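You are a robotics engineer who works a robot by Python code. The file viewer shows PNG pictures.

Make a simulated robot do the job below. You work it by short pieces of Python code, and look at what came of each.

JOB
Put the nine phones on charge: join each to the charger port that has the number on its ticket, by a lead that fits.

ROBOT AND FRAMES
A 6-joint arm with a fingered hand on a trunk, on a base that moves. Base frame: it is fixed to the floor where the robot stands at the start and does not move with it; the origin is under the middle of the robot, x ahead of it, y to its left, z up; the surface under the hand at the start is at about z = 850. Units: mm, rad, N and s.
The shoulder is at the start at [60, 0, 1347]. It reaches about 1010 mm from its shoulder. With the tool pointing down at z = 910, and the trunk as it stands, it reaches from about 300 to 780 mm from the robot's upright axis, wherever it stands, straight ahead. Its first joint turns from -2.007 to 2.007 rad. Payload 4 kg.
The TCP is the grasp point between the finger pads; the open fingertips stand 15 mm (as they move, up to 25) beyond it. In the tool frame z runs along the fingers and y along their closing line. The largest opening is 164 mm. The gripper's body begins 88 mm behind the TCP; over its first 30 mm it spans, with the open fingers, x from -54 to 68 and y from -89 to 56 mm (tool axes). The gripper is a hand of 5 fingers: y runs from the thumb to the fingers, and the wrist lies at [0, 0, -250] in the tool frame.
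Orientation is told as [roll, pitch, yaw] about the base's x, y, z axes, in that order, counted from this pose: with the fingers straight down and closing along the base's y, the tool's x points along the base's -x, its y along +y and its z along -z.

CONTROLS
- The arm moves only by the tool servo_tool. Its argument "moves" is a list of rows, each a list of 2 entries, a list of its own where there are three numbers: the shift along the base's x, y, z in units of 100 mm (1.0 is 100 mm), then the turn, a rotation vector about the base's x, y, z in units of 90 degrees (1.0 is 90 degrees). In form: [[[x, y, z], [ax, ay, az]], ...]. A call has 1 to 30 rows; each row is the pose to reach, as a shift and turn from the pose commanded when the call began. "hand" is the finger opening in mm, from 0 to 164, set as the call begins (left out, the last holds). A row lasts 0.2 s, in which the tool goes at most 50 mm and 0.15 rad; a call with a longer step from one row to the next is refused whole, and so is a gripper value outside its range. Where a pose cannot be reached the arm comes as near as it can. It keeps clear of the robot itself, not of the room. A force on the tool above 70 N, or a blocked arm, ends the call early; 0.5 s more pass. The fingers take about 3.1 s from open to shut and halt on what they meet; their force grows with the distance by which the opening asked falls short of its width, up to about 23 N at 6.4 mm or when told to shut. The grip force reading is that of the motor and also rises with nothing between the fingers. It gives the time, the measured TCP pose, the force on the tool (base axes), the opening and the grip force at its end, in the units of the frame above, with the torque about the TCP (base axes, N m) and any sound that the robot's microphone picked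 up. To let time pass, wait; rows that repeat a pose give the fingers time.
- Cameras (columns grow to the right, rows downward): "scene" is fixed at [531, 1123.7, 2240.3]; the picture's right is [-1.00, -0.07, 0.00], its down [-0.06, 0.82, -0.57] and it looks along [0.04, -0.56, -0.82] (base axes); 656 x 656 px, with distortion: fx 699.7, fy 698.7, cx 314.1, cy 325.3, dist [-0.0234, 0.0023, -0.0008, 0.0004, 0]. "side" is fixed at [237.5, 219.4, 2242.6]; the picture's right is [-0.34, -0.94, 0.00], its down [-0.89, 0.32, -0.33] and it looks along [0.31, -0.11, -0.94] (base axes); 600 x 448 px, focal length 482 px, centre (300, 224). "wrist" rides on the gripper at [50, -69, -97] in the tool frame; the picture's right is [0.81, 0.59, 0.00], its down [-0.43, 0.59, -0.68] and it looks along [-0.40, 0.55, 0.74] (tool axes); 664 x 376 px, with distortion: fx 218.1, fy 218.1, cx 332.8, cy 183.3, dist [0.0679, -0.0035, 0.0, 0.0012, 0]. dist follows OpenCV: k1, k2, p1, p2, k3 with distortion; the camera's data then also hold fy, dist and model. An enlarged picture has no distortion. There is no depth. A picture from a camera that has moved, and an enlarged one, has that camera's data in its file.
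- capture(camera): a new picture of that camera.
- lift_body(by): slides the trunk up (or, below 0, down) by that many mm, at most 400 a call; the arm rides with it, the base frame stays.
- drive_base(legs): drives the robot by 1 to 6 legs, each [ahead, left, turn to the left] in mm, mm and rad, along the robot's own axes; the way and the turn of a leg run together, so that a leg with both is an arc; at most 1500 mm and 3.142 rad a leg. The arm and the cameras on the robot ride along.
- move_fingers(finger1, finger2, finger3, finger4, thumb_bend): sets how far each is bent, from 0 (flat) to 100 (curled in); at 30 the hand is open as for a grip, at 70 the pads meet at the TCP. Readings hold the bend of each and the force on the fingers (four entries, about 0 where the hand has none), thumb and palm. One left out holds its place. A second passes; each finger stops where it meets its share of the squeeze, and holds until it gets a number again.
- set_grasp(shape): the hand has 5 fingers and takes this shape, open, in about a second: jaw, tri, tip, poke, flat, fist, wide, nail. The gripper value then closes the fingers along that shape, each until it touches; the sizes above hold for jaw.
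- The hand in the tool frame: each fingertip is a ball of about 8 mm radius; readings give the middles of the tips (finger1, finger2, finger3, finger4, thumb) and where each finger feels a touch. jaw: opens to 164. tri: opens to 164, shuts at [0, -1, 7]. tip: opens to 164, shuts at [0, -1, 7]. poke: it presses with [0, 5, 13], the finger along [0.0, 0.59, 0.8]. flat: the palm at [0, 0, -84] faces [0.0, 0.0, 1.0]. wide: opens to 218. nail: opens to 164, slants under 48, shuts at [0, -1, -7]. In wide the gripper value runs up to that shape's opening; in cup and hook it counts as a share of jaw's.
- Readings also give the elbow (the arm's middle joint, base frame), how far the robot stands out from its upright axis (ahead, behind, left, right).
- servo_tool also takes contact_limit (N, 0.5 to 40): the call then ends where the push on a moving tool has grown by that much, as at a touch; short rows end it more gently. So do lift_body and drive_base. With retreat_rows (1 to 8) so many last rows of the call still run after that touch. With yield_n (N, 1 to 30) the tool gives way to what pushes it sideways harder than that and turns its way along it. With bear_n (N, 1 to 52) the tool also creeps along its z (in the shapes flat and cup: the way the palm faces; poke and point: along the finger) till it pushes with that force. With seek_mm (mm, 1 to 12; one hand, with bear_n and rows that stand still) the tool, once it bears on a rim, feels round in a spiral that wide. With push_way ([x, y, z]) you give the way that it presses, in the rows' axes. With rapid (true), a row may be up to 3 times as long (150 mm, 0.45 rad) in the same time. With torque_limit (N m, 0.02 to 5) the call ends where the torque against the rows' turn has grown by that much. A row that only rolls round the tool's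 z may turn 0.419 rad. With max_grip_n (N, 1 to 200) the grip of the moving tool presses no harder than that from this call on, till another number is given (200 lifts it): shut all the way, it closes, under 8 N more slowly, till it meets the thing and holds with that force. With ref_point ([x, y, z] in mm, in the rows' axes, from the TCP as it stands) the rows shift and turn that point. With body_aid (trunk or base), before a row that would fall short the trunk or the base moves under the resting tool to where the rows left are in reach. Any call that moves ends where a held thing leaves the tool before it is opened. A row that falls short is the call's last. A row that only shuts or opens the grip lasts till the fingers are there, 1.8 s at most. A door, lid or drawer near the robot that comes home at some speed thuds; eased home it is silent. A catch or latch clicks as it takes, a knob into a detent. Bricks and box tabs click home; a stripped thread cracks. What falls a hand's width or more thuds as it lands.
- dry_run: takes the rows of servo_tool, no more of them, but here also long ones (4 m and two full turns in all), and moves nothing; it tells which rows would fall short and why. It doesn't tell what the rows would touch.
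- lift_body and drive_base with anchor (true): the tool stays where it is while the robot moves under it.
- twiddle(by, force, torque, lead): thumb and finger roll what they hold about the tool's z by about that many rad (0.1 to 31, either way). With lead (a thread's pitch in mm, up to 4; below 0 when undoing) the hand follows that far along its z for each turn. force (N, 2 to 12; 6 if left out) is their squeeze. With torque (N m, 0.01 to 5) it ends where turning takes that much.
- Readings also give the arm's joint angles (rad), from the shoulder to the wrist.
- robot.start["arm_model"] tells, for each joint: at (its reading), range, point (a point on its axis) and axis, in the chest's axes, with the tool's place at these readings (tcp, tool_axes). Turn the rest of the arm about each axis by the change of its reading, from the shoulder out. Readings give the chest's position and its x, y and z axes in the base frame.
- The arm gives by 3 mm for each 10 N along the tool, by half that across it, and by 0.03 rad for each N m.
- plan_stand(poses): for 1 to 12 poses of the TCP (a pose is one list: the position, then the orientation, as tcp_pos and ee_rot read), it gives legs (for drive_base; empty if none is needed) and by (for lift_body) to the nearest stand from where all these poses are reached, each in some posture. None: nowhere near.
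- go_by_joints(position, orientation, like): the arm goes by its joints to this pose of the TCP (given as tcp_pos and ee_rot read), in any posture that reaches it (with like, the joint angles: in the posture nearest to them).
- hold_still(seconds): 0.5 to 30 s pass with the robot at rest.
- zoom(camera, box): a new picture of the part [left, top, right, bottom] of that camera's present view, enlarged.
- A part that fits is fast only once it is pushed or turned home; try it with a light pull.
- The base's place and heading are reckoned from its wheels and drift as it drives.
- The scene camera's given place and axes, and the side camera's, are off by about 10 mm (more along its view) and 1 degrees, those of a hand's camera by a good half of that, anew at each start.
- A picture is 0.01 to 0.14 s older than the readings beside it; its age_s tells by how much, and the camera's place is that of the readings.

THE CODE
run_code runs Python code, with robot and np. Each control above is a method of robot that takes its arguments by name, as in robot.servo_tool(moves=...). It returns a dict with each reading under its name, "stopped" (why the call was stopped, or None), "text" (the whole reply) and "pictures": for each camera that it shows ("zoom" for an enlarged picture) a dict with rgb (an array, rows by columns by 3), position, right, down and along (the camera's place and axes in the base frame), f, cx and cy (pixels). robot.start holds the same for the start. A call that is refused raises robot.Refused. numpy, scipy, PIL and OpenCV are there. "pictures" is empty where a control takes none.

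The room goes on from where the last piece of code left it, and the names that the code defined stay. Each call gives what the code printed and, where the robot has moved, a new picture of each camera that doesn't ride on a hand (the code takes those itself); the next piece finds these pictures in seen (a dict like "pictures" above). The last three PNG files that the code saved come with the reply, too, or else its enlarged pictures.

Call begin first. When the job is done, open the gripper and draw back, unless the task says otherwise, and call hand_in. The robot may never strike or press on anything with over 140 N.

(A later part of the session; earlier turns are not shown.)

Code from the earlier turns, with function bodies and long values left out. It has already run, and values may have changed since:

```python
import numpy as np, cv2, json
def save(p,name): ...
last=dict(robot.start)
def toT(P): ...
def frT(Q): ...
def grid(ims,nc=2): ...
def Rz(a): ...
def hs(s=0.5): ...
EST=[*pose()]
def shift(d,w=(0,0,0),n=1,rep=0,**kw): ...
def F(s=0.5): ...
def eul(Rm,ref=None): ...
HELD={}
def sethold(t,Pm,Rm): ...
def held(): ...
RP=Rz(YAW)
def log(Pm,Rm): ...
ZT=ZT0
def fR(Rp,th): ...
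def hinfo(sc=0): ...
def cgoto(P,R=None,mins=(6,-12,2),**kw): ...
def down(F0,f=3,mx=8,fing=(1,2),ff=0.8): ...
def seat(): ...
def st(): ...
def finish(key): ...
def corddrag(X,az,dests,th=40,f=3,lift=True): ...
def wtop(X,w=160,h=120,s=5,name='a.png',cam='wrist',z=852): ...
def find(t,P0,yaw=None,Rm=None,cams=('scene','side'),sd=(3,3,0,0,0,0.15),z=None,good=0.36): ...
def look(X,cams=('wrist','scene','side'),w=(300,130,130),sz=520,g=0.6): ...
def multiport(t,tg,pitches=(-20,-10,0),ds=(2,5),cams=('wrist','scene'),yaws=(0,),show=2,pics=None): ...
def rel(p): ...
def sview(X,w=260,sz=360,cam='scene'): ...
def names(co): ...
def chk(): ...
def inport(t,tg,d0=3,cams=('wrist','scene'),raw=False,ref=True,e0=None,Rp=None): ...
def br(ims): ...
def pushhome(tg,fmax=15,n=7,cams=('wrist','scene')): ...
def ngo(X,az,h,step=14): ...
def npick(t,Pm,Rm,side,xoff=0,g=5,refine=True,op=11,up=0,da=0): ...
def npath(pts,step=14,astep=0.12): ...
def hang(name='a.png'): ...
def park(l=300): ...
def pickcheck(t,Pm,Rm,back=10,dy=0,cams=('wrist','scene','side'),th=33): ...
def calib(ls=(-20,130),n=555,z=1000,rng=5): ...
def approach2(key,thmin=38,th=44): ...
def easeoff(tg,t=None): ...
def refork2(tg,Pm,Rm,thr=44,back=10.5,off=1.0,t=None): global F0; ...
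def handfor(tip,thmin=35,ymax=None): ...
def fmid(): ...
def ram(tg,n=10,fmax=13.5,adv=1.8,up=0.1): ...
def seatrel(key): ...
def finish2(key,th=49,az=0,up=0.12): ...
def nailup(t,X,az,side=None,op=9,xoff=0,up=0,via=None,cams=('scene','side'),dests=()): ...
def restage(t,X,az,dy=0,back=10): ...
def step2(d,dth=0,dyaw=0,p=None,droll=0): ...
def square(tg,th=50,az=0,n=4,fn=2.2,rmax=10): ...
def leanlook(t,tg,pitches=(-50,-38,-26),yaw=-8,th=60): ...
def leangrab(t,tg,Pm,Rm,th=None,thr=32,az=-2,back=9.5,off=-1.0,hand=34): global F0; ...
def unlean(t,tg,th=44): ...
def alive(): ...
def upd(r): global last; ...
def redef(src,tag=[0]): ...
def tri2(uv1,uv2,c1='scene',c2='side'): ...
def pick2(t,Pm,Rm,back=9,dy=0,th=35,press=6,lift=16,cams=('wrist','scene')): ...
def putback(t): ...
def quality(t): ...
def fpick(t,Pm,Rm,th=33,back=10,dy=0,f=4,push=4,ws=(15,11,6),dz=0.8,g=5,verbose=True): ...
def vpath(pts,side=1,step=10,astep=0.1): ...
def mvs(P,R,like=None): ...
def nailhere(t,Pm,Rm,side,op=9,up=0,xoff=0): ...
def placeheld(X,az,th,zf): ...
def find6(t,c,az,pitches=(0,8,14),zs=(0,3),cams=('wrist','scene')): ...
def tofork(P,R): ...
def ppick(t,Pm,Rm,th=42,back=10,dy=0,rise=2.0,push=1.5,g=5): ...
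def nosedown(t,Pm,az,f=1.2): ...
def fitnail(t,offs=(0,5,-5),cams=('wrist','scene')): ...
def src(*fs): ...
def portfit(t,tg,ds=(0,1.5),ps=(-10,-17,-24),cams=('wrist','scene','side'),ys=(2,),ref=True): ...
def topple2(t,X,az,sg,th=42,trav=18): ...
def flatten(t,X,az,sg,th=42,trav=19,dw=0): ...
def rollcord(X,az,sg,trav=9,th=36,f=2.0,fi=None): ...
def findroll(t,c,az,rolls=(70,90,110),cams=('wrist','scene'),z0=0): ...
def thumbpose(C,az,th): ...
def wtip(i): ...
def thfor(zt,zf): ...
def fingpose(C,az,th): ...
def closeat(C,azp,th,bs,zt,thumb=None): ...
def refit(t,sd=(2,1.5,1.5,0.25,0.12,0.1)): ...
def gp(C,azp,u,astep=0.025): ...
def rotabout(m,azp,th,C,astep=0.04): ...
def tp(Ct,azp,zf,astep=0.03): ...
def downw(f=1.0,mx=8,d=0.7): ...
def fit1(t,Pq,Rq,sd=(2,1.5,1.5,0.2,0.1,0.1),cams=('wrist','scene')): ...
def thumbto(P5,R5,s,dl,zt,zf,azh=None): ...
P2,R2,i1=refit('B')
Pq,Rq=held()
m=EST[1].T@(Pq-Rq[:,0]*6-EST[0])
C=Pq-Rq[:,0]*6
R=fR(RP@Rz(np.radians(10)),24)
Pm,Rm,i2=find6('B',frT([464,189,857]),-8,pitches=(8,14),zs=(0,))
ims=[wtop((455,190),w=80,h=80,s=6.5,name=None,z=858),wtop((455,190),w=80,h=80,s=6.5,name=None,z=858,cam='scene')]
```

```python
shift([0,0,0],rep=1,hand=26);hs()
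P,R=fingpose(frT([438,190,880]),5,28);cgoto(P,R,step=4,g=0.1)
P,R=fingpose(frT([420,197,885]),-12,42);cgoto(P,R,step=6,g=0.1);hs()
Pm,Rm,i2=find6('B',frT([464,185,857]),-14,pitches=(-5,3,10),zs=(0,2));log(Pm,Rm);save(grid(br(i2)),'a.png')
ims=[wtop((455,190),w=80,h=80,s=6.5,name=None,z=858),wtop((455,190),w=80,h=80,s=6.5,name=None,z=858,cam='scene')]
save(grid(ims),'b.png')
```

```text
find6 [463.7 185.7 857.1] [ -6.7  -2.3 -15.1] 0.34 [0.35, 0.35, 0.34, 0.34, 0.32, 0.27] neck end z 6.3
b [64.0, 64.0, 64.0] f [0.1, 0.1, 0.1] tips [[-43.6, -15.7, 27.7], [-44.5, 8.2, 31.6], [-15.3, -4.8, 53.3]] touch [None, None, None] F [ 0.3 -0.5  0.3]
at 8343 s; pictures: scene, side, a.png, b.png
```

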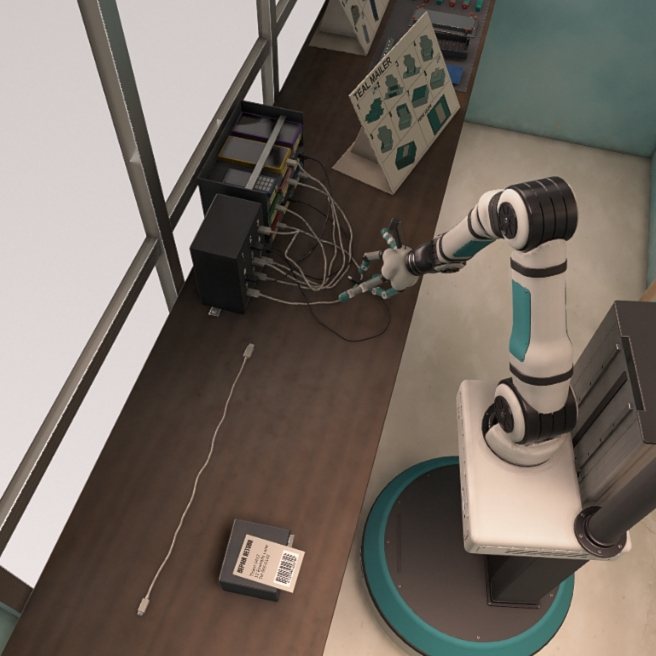

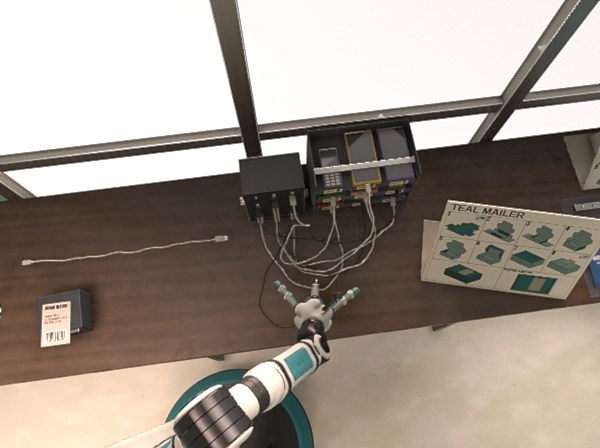

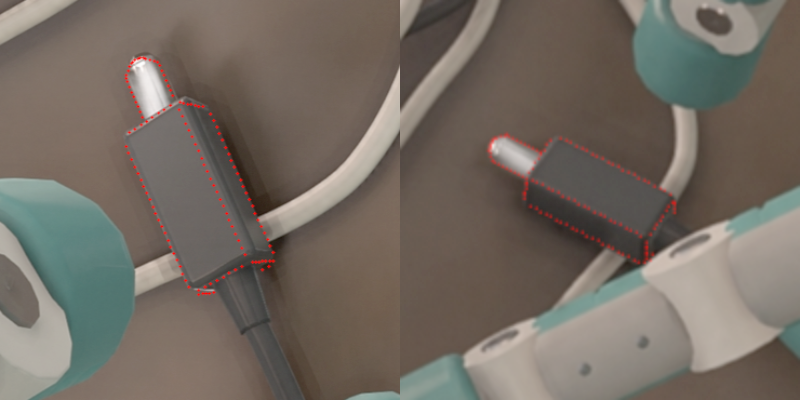

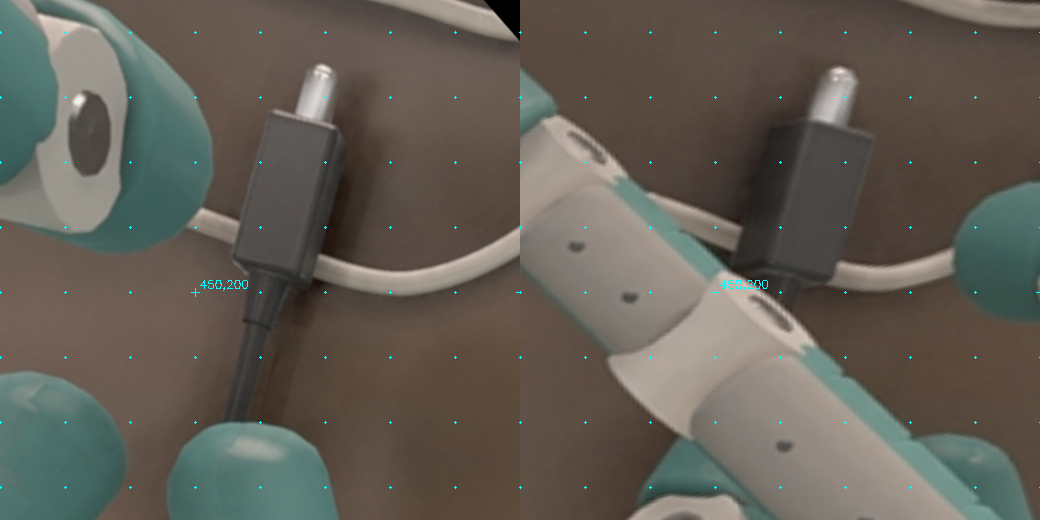

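```python
az=-14;ax=RP@Rz(np.radians(-15))@[1,0,0]
C=Pm-ax*(12+8.5);C[2]=ZT+22
P,R=fingpose(C,az,38);cgoto(P,R,step=5,g=0.1);hs(0.5)
Pm,Rm,i2=find6('B',Pm,-15,pitches=(0,),zs=(0,),cams=('wrist',)) if False else find('B',Pm,Rm=RP@Rz(np.radians(-15)),cams=('wrist',),sd=(2,2,0,0,0,0.06),z=857.6)
ax=Rm[:,0];C=Pm-ax*(12+8.0);C[2]=ZT+10.5
P,R=fingpose(C,az,38);cgoto(P,R,step=3,g=0.1);hs(0.5);F0=F(0.5);log(Pm,Rm)
down(F0,f=1.2,mx=6,ff=0.4);log(Pm,Rm);print(toT(EST[0]+EST[1]@fmid()))
ims=[wtop((452,188),w=60,h=60,s=8,name=None,z=858),wtop((452,188),w=60,h=60,s=8,name=None,z=858,cam='scene')]
save(grid(ims),'b.png')
```

```text
find B [464.67 184.76 857.6 ] [  0.    0.  -14.9] 0.44 2
b [64.0, 64.0, 64.0] f [0.0, 0.0, 0.1] tips [[-20.1, -11.8, 2.4], [-20.0, 12.4, 3.4], [9.5, 0.9, 25.6]] touch [None, None, None] F [ 0.5 -0.2  0.2]
b [64.0, 64.0, 64.0] f [1.4, 1.1, 0.1] tips [[-19.6, -12.4, 2.2], [-19.6, 12.0, 2.8], [9.5, 0.8, 23.3]] touch [[-24.0, -12.0, -6.6], [-22.9, 12.4, -7.6], None] F [ 0.3 -0.3  2. ]
[445.7  189.57 860.07]
at 8352 s; pictures: scene, side, b.png
```

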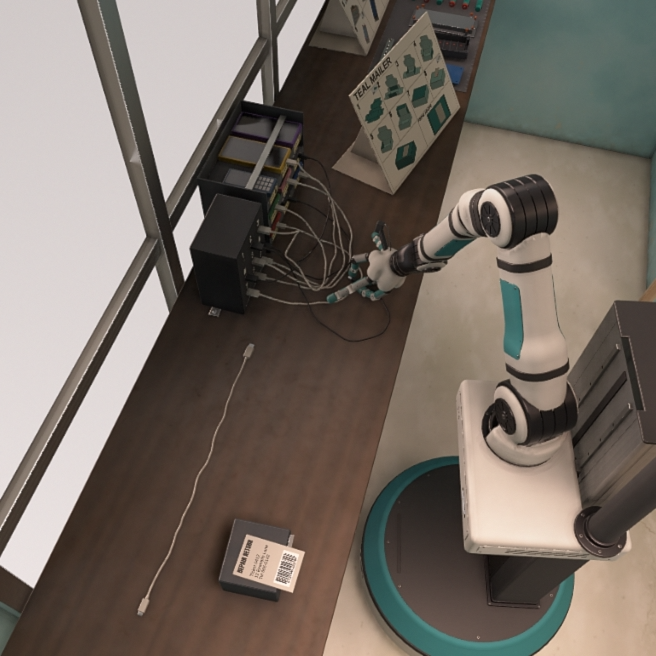

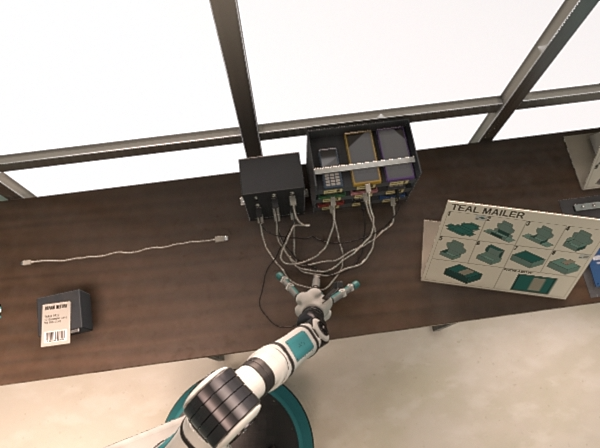

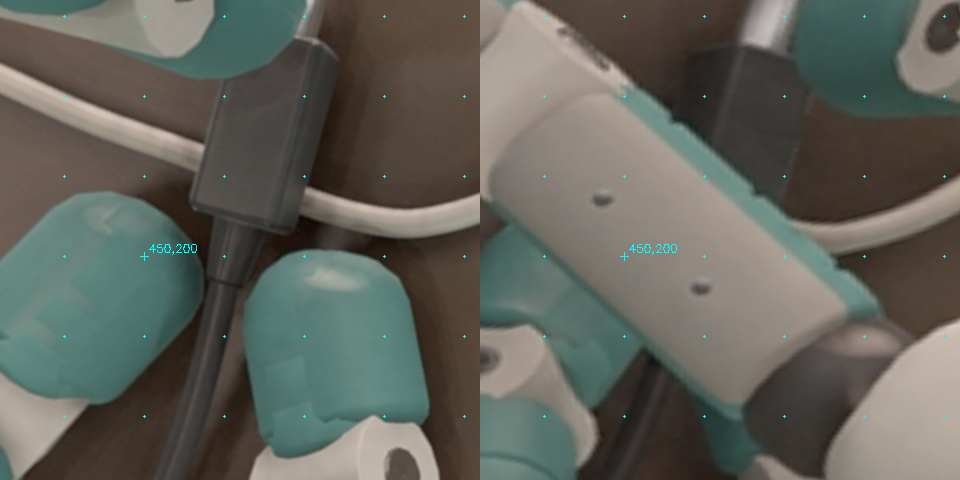

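```python
shift([0,0,1.2],rep=1,g=0.1)
C=Pm-ax*(12+8.0);C[2]=860.6
P,R=fingpose(C,az,44);cgoto(P,R,step=2,astep=0.03,g=0.1)
upd(robot.move_fingers(finger2=65.3,finger3=65.3,thumb_bend=70.3));hs(3);st()
for th in (40,36,33,31,29,27):
    C[2]=860.4 if th>35 else 859.8
    P,R=fingpose(C,az,th);cgoto(P,R,step=2,astep=0.03,g=0.1);hs(0.5);print(th,last['finger forces'][:5],[toT(wtip(i)).round(1) for i in (1,2,4)])
    if last['finger forces'][4]>0.35: break
P2,R2,i2=find6('B',Pm,-15,pitches=(3,10),zs=(-0.5,));log(P2,R2);save(grid(br(i2)),'a.png')
ims=[wtop((452,188),w=60,h=60,s=8,name=None,z=858),wtop((452,188),w=60,h=60,s=8,name=None,z=858,cam='scene')]
save(grid(ims),'b.png')
```

```text
[0.0, 65.0, 65.0, 11.0, 70.0] [[10.7, 14.9, 7.5], [-10.0, 15.3, 6.8]] [0.1, -8.3, 7.2] [0.1, 0.0] 0.0 102.7
40 [0.1, 0.0, 0.0, 0.1, 0.0] [array([443.2, 179.4, 860.2]), array([447.4, 199.7, 860.5]), array([462.8, 185.4, 875.4])]
36 [0.1, 0.0, 0.0, 0.0, 0.1] [array([443.1, 179.4, 860.3]), array([447.3, 199.7, 860.6]), array([463.7, 185.3, 874.2])]
33 [0.1, 0.0, 0.1, 0.0, 0.0] [array([443. , 179.4, 859.6]), array([447.4, 199.7, 860. ]), array([464.3, 185. , 872.5])]
31 [0.0, 0.1, 0.1, 0.1, 0.1] [array([443.2, 179.3, 859.7]), array([447.5, 199.6, 860. ]), array([464.9, 184.9, 871.9])]
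29 [0.0, 0.1, 0.0, 0.1, 0.0] [array([443. , 179.3, 859.7]), array([447.4, 199.6, 860.1]), array([465.1, 184.7, 871.1])]
27 [0.0, 0.0, 0.0, 0.1, 0.0] [array([443.1, 179.4, 859.7]), array([447.5, 199.6, 860.1]), array([465.6, 184.7, 870.5])]
find6 [465.4 181.  856.8] [ -4.4   2.4 -23.5] 0.5 [0.49, 0.48] neck end z 7.6
b [65.0, 65.0, 70.0] f [0.0, 0.0, 0.0] tips [[-19.8, -10.5, 1.3], [-23.9, 9.7, 3.1], [-1.8, 2.4, 13.9]] touch [None, None, None] F [0.1 0.  0.1]
at 8366 s; pictures: scene, side, a.png, b.png
```

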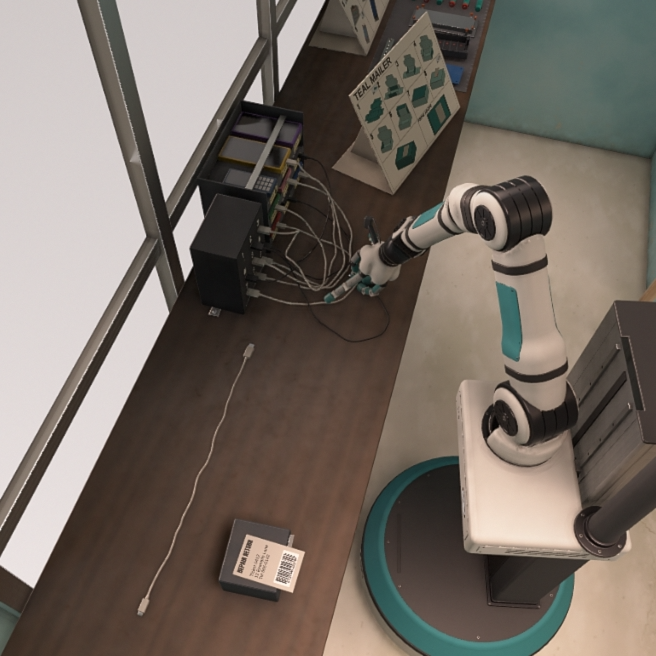

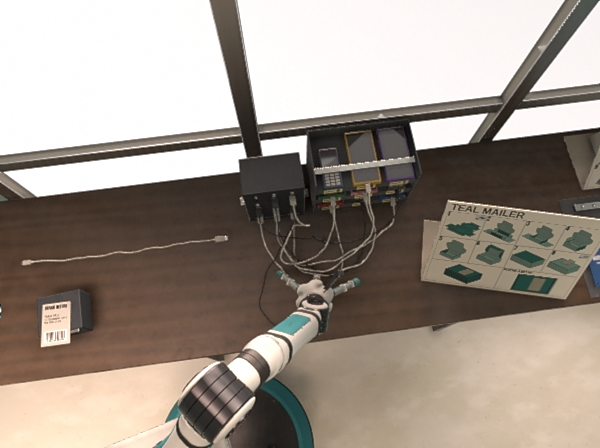

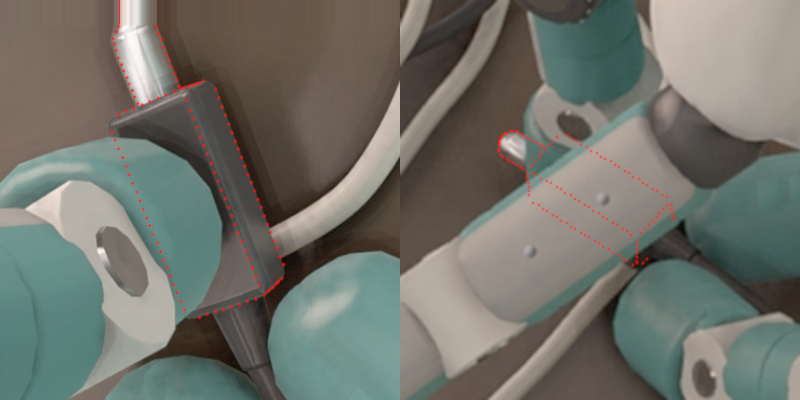

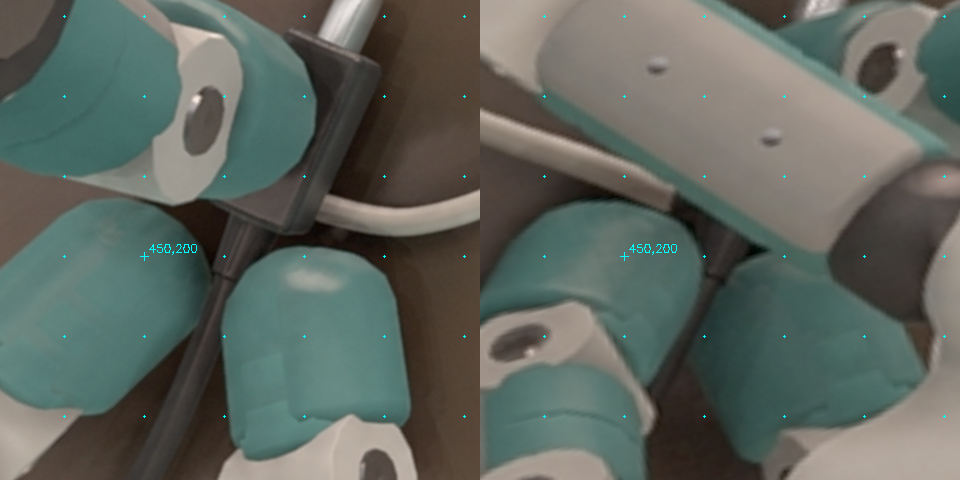

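```python
C=EST[0]+EST[1]@fmid();C[2]=860.3
P,R=fingpose(C,-14,37);cgoto(P,R,step=2,astep=0.03,g=0.1)
P,R=fingpose(C,-24,37);cgoto(P,R,step=2,astep=0.03,g=0.1);hs()
P2,R2,i2=find6('B',P2,-22,pitches=(0,),zs=(0,));log(P2,R2)
az=eul(R2)[2]-2;ax=RP@Rz(np.radians(eul(R2)[2]))@[1,0,0];C=P2-ax*(12+7.8);C[2]=859.7
for th in (33,30,28,26,24,22):
    P,R=fingpose(C,az,th);cgoto(P,R,step=2,astep=0.03,g=0.1);hs(0.5);print(th,last['finger forces'][:5],[toT(wtip(i)).round(1) for i in (1,2,4)])
    if last['finger forces'][4]>0.3: break
P2,R2,i3=find6('B',P2,az,pitches=(3,10),zs=(-0.5,));log(P2,R2);save(grid(br(i2+i3)),'a.png')
ims=[wtop((452,188),w=60,h=60,s=8,name=None,z=858),wtop((452,188),w=60,h=60,s=8,name=None,z=858,cam='scene')]
save(grid(ims),'b.png');print(np.round(last['joint angles'],2))
```

```text
find6 [465.8 181.8 856.3] [  4.3  -2.  -24.5] 0.42 [0.43] neck end z 5.6
b [65.0, 65.0, 70.0] f [0.0, 0.1, 0.0] tips [[-21.2, -11.8, 5.4], [-22.2, 8.9, 4.3], [-2.5, -0.0, 18.2]] touch [None, None, None] F [-0.2 -0.  -0.1]
33 [0.0, 0.1, 0.0, 0.1, 0.1] [array([443.2, 180.3, 859.5]), array([451.8, 199.2, 859.8]), array([465.2, 181.3, 872.4])]
30 [0.0, 0.1, 0.1, 0.1, 0.1] [array([443.5, 180.3, 859.5]), array([452.2, 199.1, 859.9]), array([466.1, 180.9, 871.4])]
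28 [0.0, 0.0, 0.0, 0.0, 0.0] [array([443.5, 180.4, 859.5]), array([452.1, 199.2, 860. ]), array([466.4, 180.8, 870.6])]
26 [0.1, 0.0, 0.0, 0.0, 0.0] [array([443.3, 180.3, 859.5]), array([451.9, 199.1, 859.9]), array([466.5, 180.5, 869.9])]
24 [0.0, 0.0, 0.1, 0.1, 0.0] [array([443.3, 180.5, 859.4]), array([452. , 199.3, 860. ]), array([466.9, 180.5, 869.2])]
22 [0.1, 0.1, 0.0, 0.1, 0.2] [array([443.3, 180.4, 859.5]), array([451.9, 199.2, 860. ]), array([467.2, 180.4, 868.4])]
find6 [468.3 179.5 853.9] [  4.1   7.5 -26.2] 0.44 [0.47, 0.46] neck end z 6.5
b [65.0, 65.0, 70.0] f [0.1, 0.0, 0.2] tips [[-23.4, -9.9, 3.3], [-24.0, 10.8, 2.3], [-3.3, 1.4, 14.2]] touch [None, None, None] F [-0.3  0.1 -0.2]
[ 1.04  0.51  0.    2.04 -2.63 -0.26 -0.82]
at 8379 s; pictures: scene, side, a.png, b.png
```

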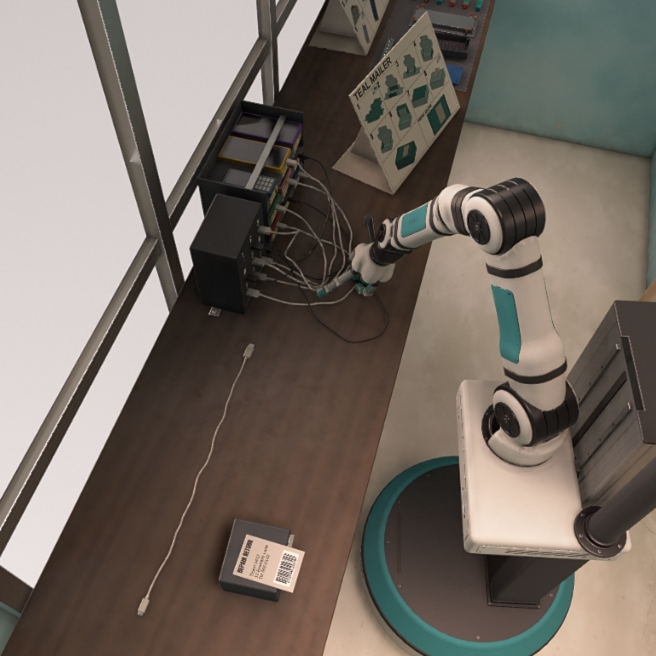

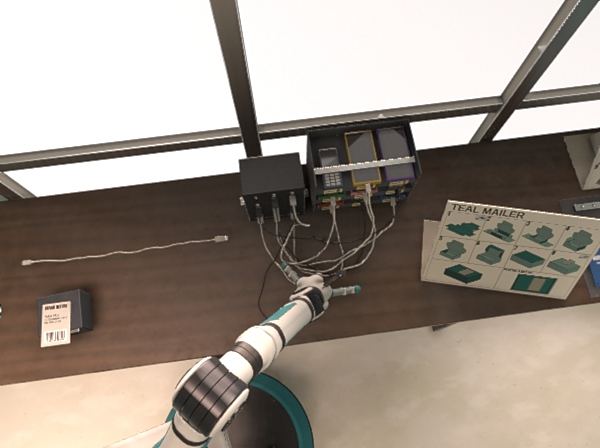

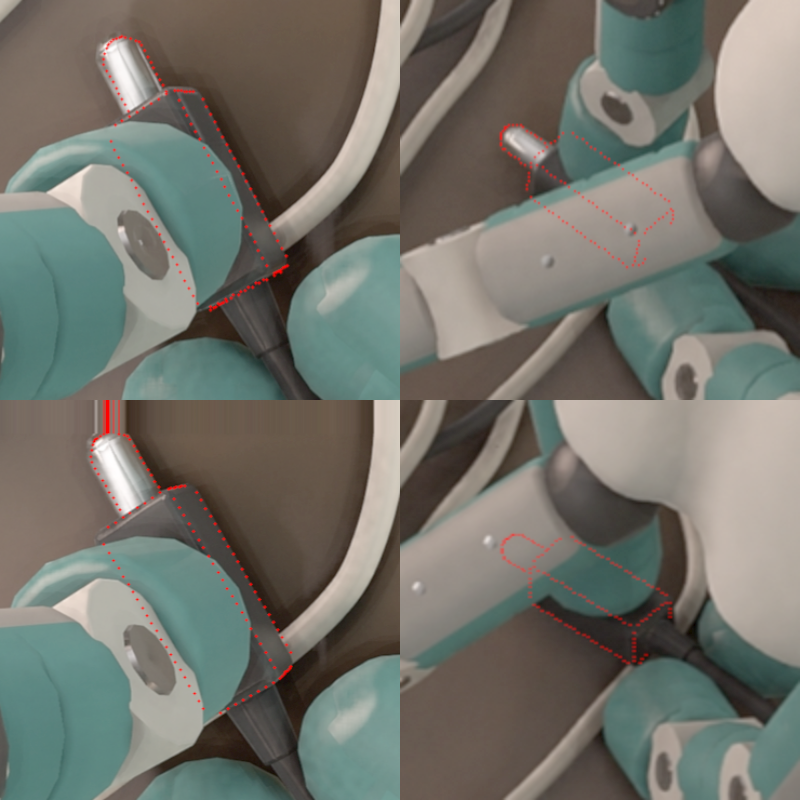

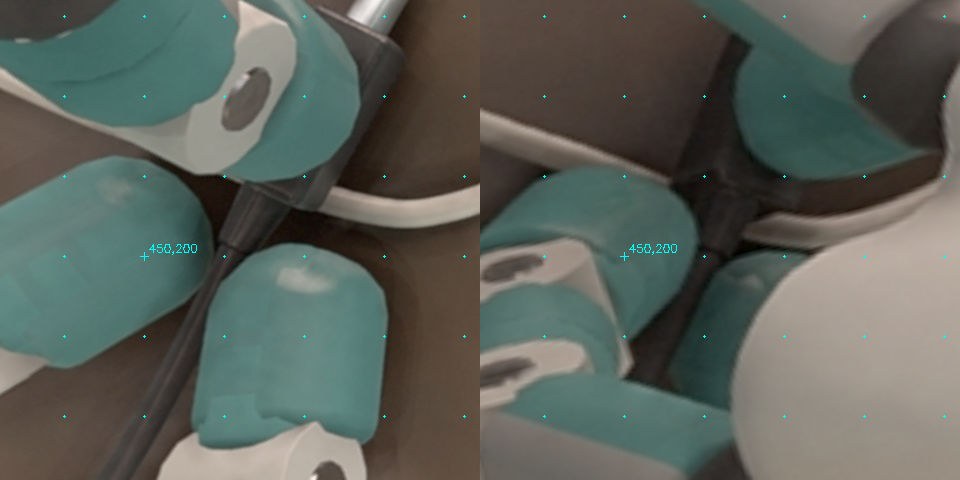

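```python
C=EST[0]+EST[1]@fmid();C[2]=859.6
P,R=fingpose(C,az,30);cgoto(P,R,step=2,astep=0.03,g=0.1)
shift([0,0,0],rep=2,hand=20,max_grip_n=5,g=0.1);hs(1);st()
C=C+ax*0.5;P,R=fingpose(C,az,30);cgoto(P,R,step=2,astep=0.03,g=0.1);hs();F0=F(0.5);print(F0,last['finger forces'])
down(F0,f=1.5,mx=3,ff=0.5);log(P2,R2)
shift([0,0,-1.6],n=2,rep=1,hand=15,g=0.1,max_grip_n=5);hs();log(P2,R2);st()
P3,R3,i3=find6('B',P2,az,pitches=(3,10),zs=(2,));log(P3,R3);save(grid(br(i3)),'a.png')
ims=[wtop((455,186),w=60,h=60,s=8,name=None,z=858),wtop((455,186),w=60,h=60,s=8,name=None,z=858,cam='scene')]
save(grid(ims),'b.png')
```

```text
[0.0, 65.0, 65.0, 0.0, 65.0] [[10.8, 13.7, 7.1], [-10.9, 14.4, 6.5]] [0.0, -17.4, 6.8] [0.1, 0.0] 0.1 19.1
[-0.43 -0.27 -0.13] [0.1, 0.0, 0.1, 0.0, 0.1, 0.0]
b [66.0, 66.0, 65.0] f [1.3, 1.5, 0.0] tips [[-23.4, -9.5, 2.7], [-23.1, 10.7, 1.1], [2.0, 1.8, 20.3]] touch [[-18.8, -5.8, -5.0], [-18.4, 5.2, -6.0], None] F [-1.2  0.4  2.4]
b [67.0, 67.0, 67.0] f [2.2, 0.0, 0.1] tips [[-20.6, -8.4, 1.7], [-20.7, 9.2, 1.6], [0.2, 0.8, 16.4]] touch [[-16.0, -4.8, -6.8], None, None] F [ 0.  -0.3  4.1]
    [0.0, 67.0, 67.0, 0.0, 67.0] [[8.7, 11.6, 7.0], [-8.8, 11.0, 6.0]] [0.5, -14.2, 7.5] [2.2, 0.0] 0.0 13.9
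find6 [470.3 178.  854.3] [ -0.5   4.5 -29.2] 0.44 [0.46, 0.46] neck end z 5.8
b [67.0, 67.0, 67.0] f [2.2, 0.0, 0.1] tips [[-22.6, -9.2, 1.5], [-23.5, 8.2, 2.7], [-1.5, -0.1, 15.8]] touch [[-18.6, -4.8, -6.9], None, None] F [ 0.2 -0.6  4. ]
at 8389 s; pictures: scene, side, a.png, b.png
```

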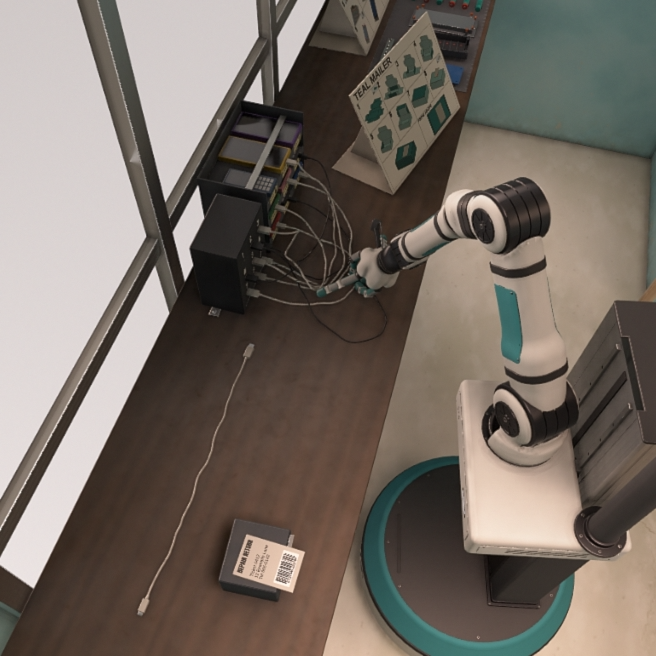

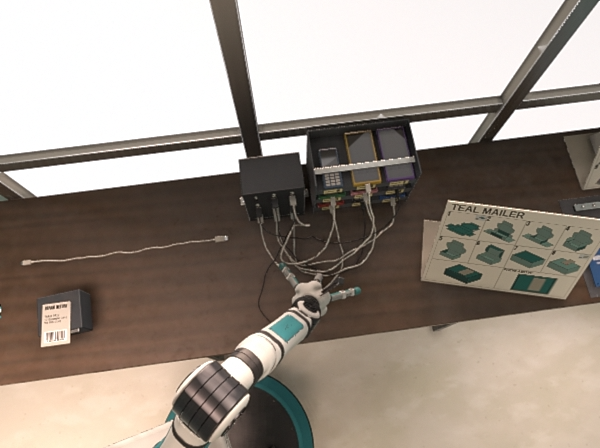

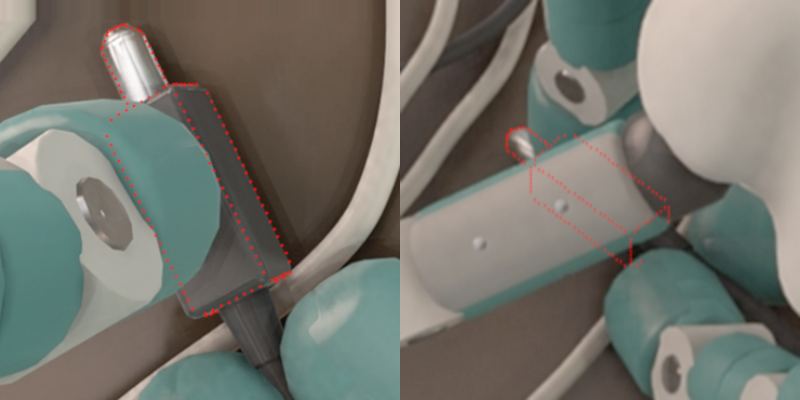

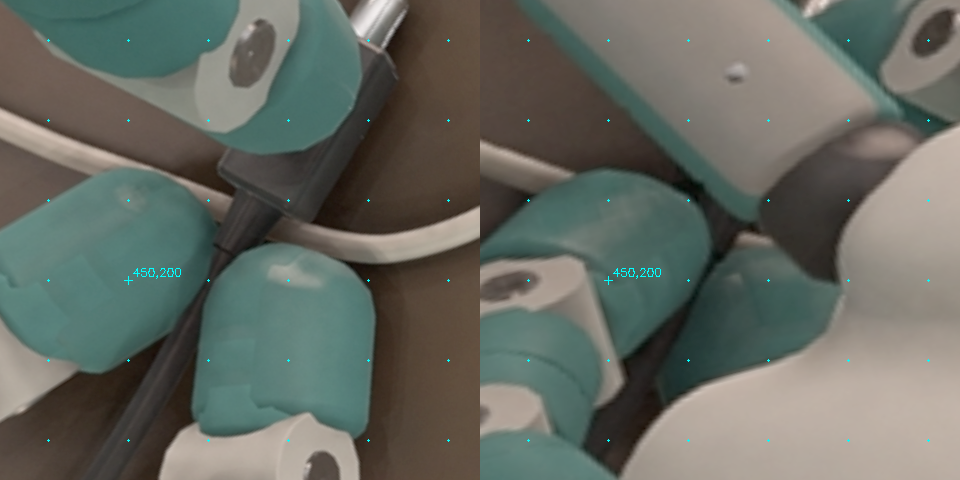

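```python
shift([0,0,1.0],rep=1,hand=11,g=0.1,max_grip_n=5);hs();st()
shift([0,0,0.3],rep=1,hand=6,g=0.1,max_grip_n=5);hs();st()
sethold('B',P3+[0,0,1],R3)
shift([0,0,9],n=3,rep=1);hs();st()
P2,R2,i1=refit('B');save(grid(br(i1)),'a.png')
ims=[wtop((455,186),w=80,h=80,s=6,name=None,z=858),wtop((455,186),w=80,h=80,s=6,name=None,z=858,cam='scene')]
save(grid(ims),'b.png')
```

```text
[0.0, 67.0, 68.0, 0.0, 67.0] [[8.9, 10.5, 7.7], [-7.8, 9.7, 6.5]] [0.2, -13.1, 6.6] [0.4, 0.1] 0.2 10.5
    [15.0, 68.0, 69.0, 18.0, 68.0] [[8.7, 7.8, 6.3], [-7.9, 6.6, 5.5]] [0.0, -8.1, 5.4] [1.0, 1.0] 2.2 6.9
    [0.0, 67.0, 68.0, 0.0, 68.0] [[8.1, 10.0, 7.3], [-8.2, 9.6, 7.2]] [0.5, -10.8, 5.4] [1.4, 1.4] 0.0 6.4
[470.8 177.  862.5] [ -4.9  15.  -29.7] 0.51 fingers rel rear [-11.9  -0.3   0. ]
at 8394 s; pictures: scene, side, a.png, b.png
```

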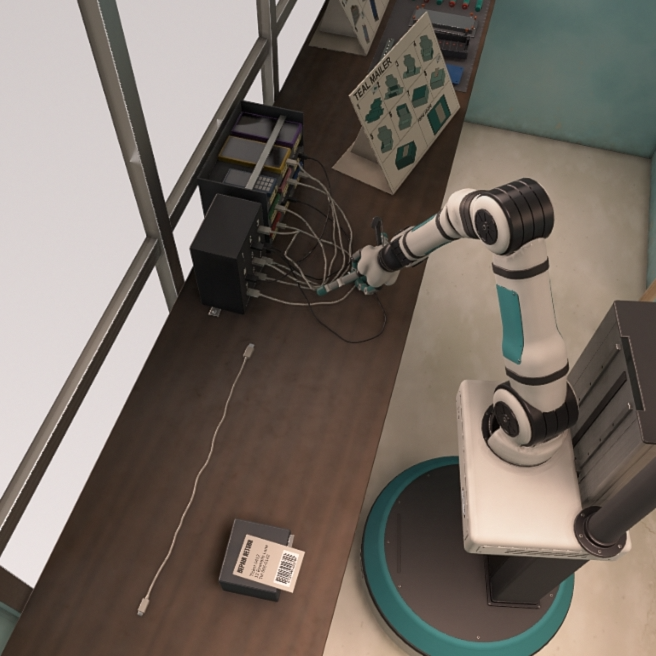

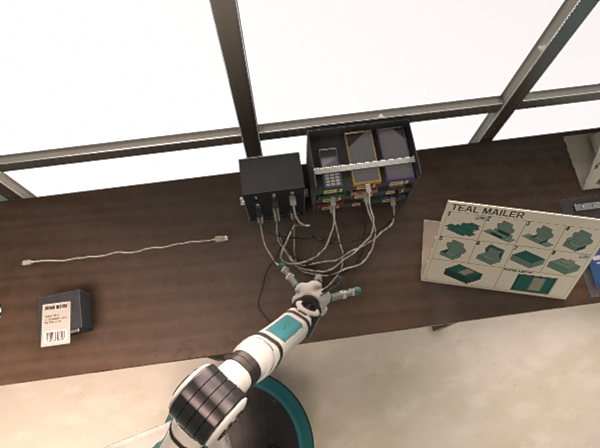

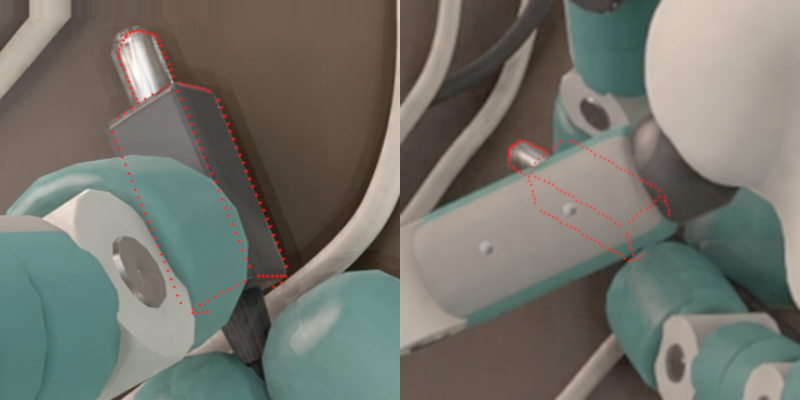

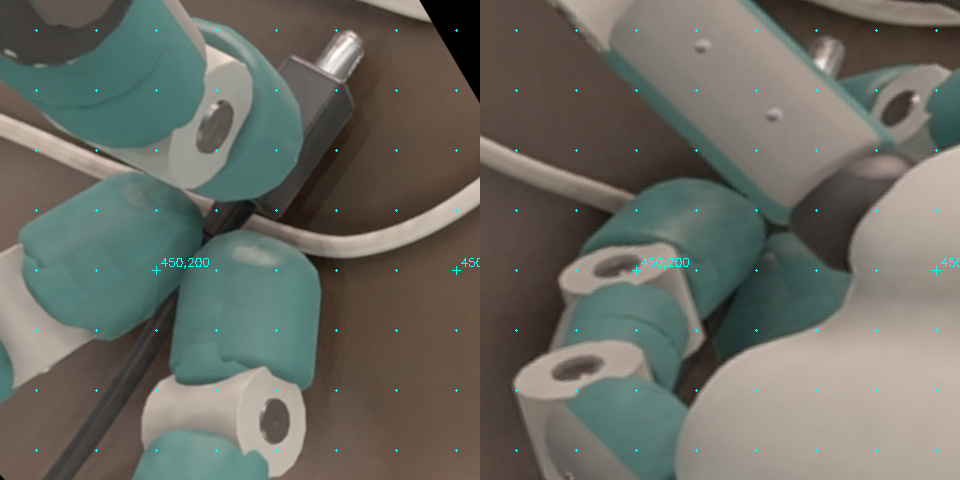

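```python
shift([0,0,4],rep=1)
R=fR(RP@Rz(np.radians(-6)),38);Pt=frT([460.5,186,864]);cgoto(Pt-R@HELD['P'],R,step=3,astep=0.04,g=0.1);hs();st()
P2,R2,i1=refit('B')
Pt=frT([460.5,186,858.3]);cgoto(Pt-R@HELD['P'],R,step=2,g=0.1);hs();st();print(toT(EST[0]+EST[1]@fmid()))
shift(EST[1]@[0,-3,0],n=2,rep=2,hand=22,g=0.1);hs(0.6);st();HELD.clear()
Pm,Rm,i2=find6('B',frT([461,185,857]),-15,pitches=(-4,4),zs=(0,2));log(Pm,Rm);save(grid(br(i1+i2)),'a.png')
ims=[wtop((455,190),w=80,h=80,s=6.5,name=None,z=858),wtop((455,190),w=80,h=80,s=6.5,name=None,z=858,cam='scene')]
save(grid(ims),'b.png')
```

```text
[0.0, 68.0, 68.0, 0.0, 68.0] [[6.6, 8.9, 6.9], [-7.3, 9.5, 7.2]] [0.5, -10.8, 5.4] [3.2, 3.1] 0.1 6.1
[461.1 186.1 862.4] [ -9.9   6.6 -11.7] 0.34 fingers rel rear [-12.3  -1.2   2.1]
    [0.0, 69.0, 69.0, 0.0, 68.0] [[5.9, 8.9, 6.6], [-7.0, 8.7, 6.4]] [0.5, -10.8, 5.4] [3.7, 3.2] 0.0 6.3
[437.   189.89 863.9 ]
    [0.0, 67.0, 64.0, 0.0, 64.0] [[9.8, 12.7, 6.5], [-9.8, 16.9, 7.0]] [0.1, -19.0, 5.8] [0.0, 0.0] 0.0 21.4
find6 [457.2 182.5 857.8] [  1.3  -4.2 -18.1] 0.39 [0.39, 0.38, 0.38, 0.38] neck end z 6.3
b [67.0, 64.0, 64.0] f [0.0, 0.0, 0.0] tips [[-19.6, -9.3, 7.1], [-26.8, 9.2, 4.2], [3.8, 5.6, 25.2]] touch [None, None, None] F [-0.   0.   0.6]
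at 8402 s; pictures: scene, side, a.png, b.png
```

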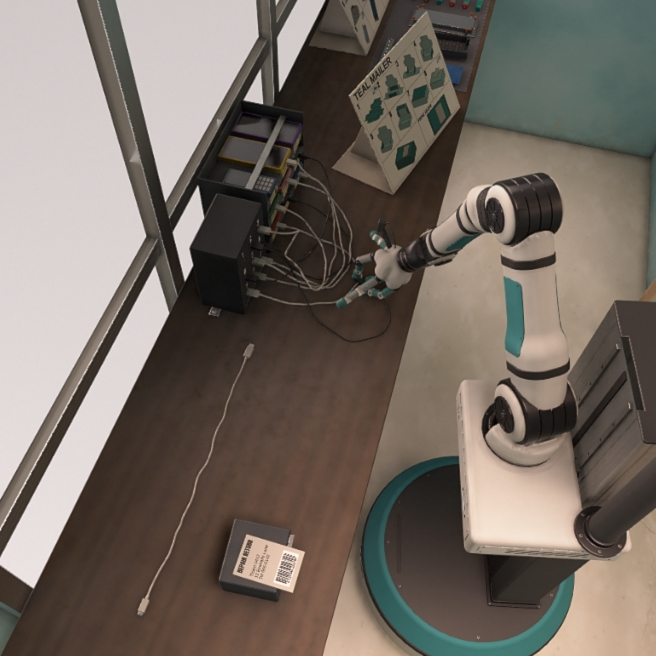

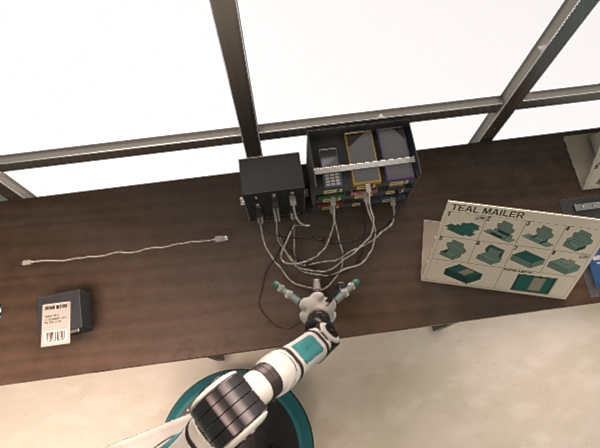

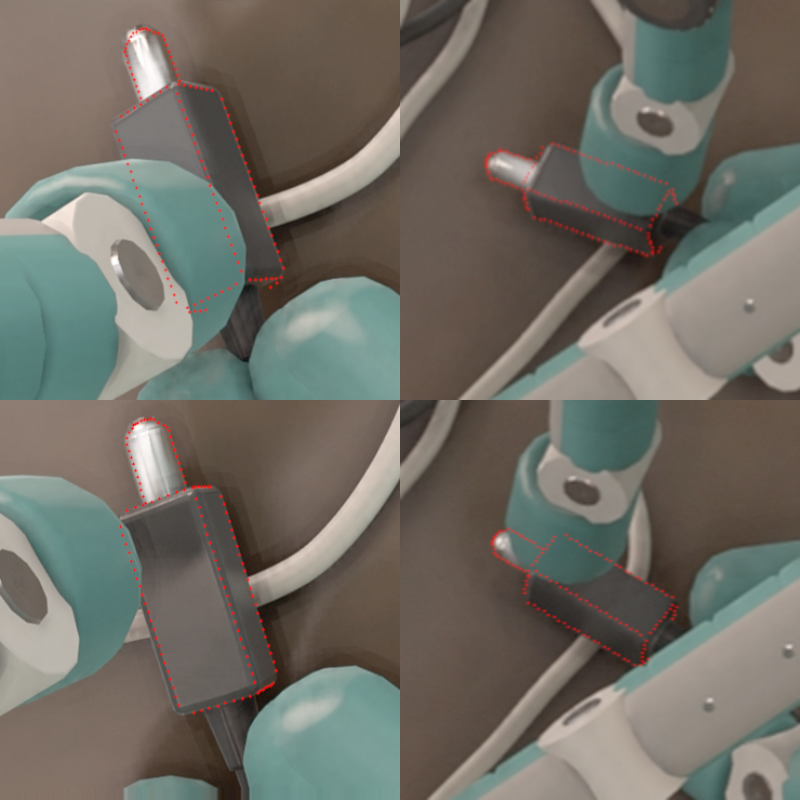

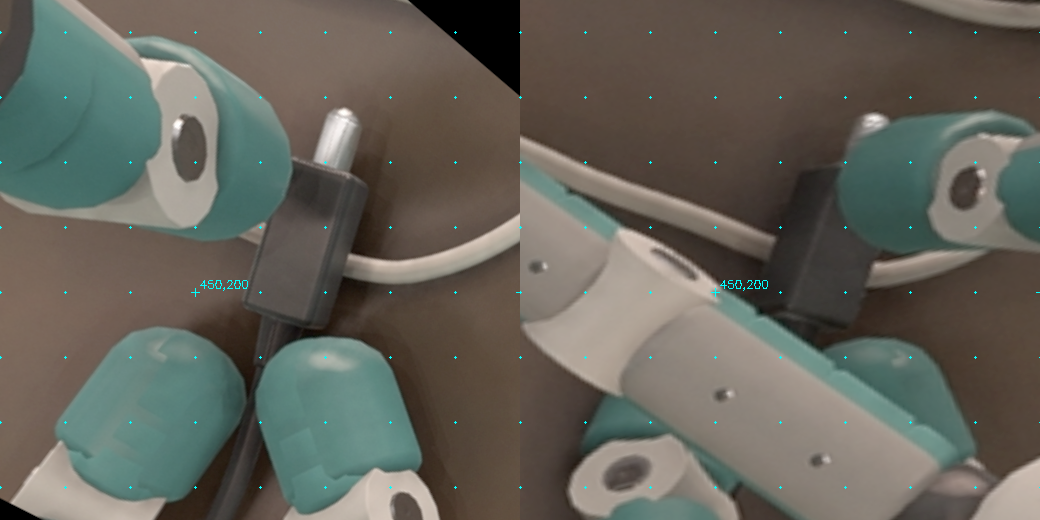

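```python
shift([0,0,8],n=2,rep=2,hand=26);hs(1);st()
ok,ims=fpickz('B',Pm,RP@Rz(np.radians(-18)),ZT+7.8,th=35,back=9,push=2);print(ok);save(grid(br(ims)),'a.png')
```

```text
[0.0, 64.0, 64.0, 0.0, 64.0] [[12.0, 17.3, 7.2], [-12.4, 17.2, 7.0]] [0.4, -21.1, 6.0] [0.0, 0.0] 0.0 25.7
find B [457.56 181.4  857.8 ] [  0.    0.  -16.9] 0.43 2
b [68.0, 68.0, 66.0] f [0.8, 0.5, 0.1] tips [[-16.8, -9.2, 2.9], [-16.8, 9.3, 3.5], [0.2, 0.2, 15.9]] touch [[-16.0, -1.9, 2.1], [-16.4, 1.5, 2.9], None] F [ 0.3 -0.1 -0.3]
      w 17.9 4.9
b [69.0, 68.0, 67.0] f [1.1, 0.9, 0.0] tips [[-16.8, -9.3, 2.6], [-16.8, 9.2, 3.2], [0.2, 0.1, 15.6]] touch [[-15.3, -2.5, 1.7], [-14.9, 1.9, 1.8], None] F [-0.1  0.3 -0.2]
      w 16.0 5.1
b [69.0, 68.0, 67.0] f [1.1, 0.8, 0.0] tips [[-16.8, -9.3, 2.3], [-16.8, 9.2, 3.0], [0.2, 0.1, 15.3]] touch [[-15.5, -2.0, 1.1], [-16.7, 1.8, 1.9], None] F [0.2 0.  0.1]
      w 16.1 5.4
    [24.0, 69.0, 68.0, 24.0, 67.0] [[9.0, 10.2, 5.3], [-9.5, 9.8, 4.7]] [-0.3, -11.2, 4.3] [1.0, 0.8] 4.8 16.1
[0.29, 0.26]
held [-1.6 -3.4 22.8] rear [-2.4  7.1 17. ] theta 29.1 rel rpy [-9.3  0.  -3.8] world [ -9.2  -5.6 -20.6] 0.31
   fingers behind face 8.2, above axis 8.5, side 4.1 [1.0, 0.8]
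False
at 8434 s; pictures: scene, side, a.png
```

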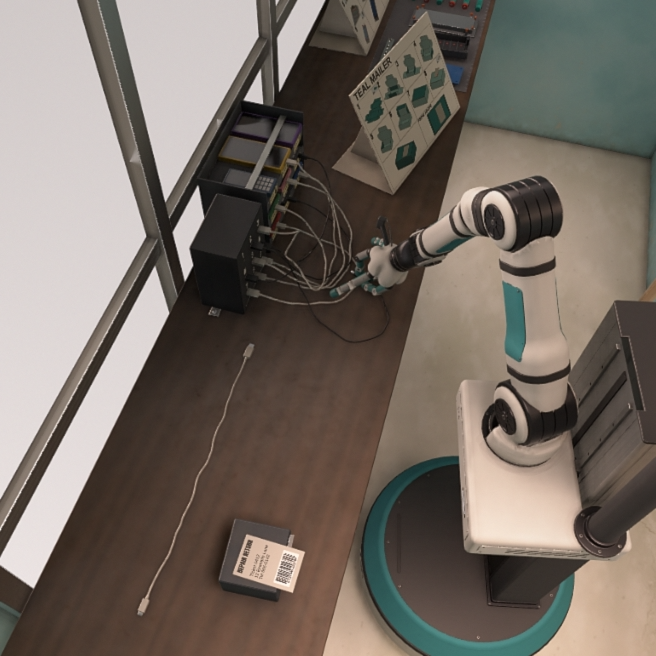

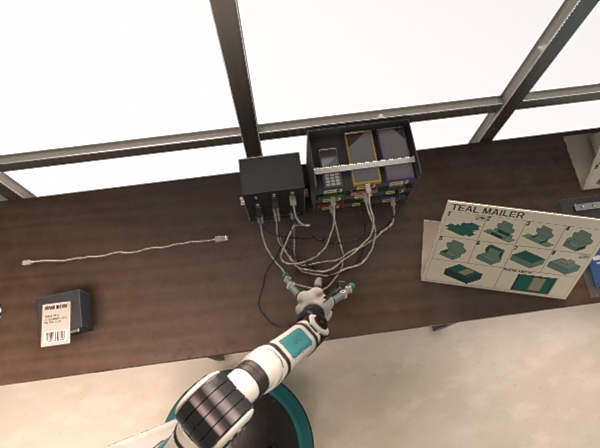

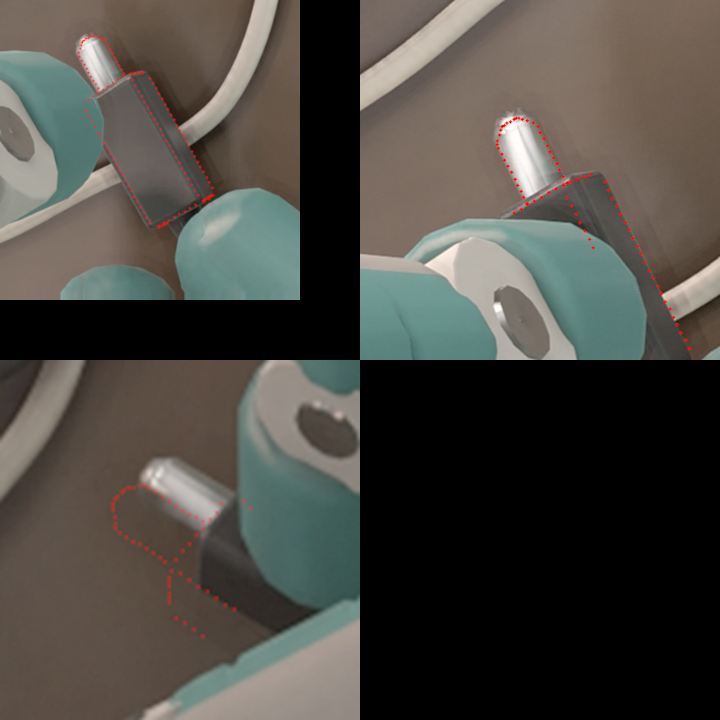

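```python
slidez((455,180),0,38,915,step=5);st()
HELD['P']=HELD['P']+np.array([1.3,-1.5,-3.5])
P2,R2,i1=refit('B');P2,R2,i2=refit('B',sd=(0.8,0.8,0.8,0.1,0.06,0.05));hinfo();seat()
save(grid(br(i2)),'a.png');save(grid(look(EST[0]+EST[1]@[0,0,15],w=(260,200),cams=('wrist','scene'),g=0.5)),'b.png')
```

```text
slide [454.7 180.4 914.7] [0.1, 1.1, 0.7, 0.0, 0.1]
    [24.0, 69.0, 68.0, 24.0, 67.0] [[9.0, 10.2, 5.3], [-9.5, 9.8, 4.7]] [-0.3, -11.2, 4.3] [1.1, 0.7] 4.7 16.1
[470.3 179.7 915.7] [ 2.3 -6.  -4. ] 0.44 fingers rel rear [-8.  -0.5  3.7]
[470.3 179.8 915.8] [ 2.8 -5.5 -4.6] 0.45 fingers rel rear [-8.  -0.8  3.5]
held [ 0.6 -5.  18.7] rear [-0.4  5.1 12.3] theta 32.4 rel rpy [ 2.4 -0.  -4.5] world [ 2.8 -5.5 -4.6] 0
   fingers behind face 8.0, above axis 3.6, side 0.6 [1.1, 0.7]
at 8444 s; pictures: scene, side, a.png, b.png
```

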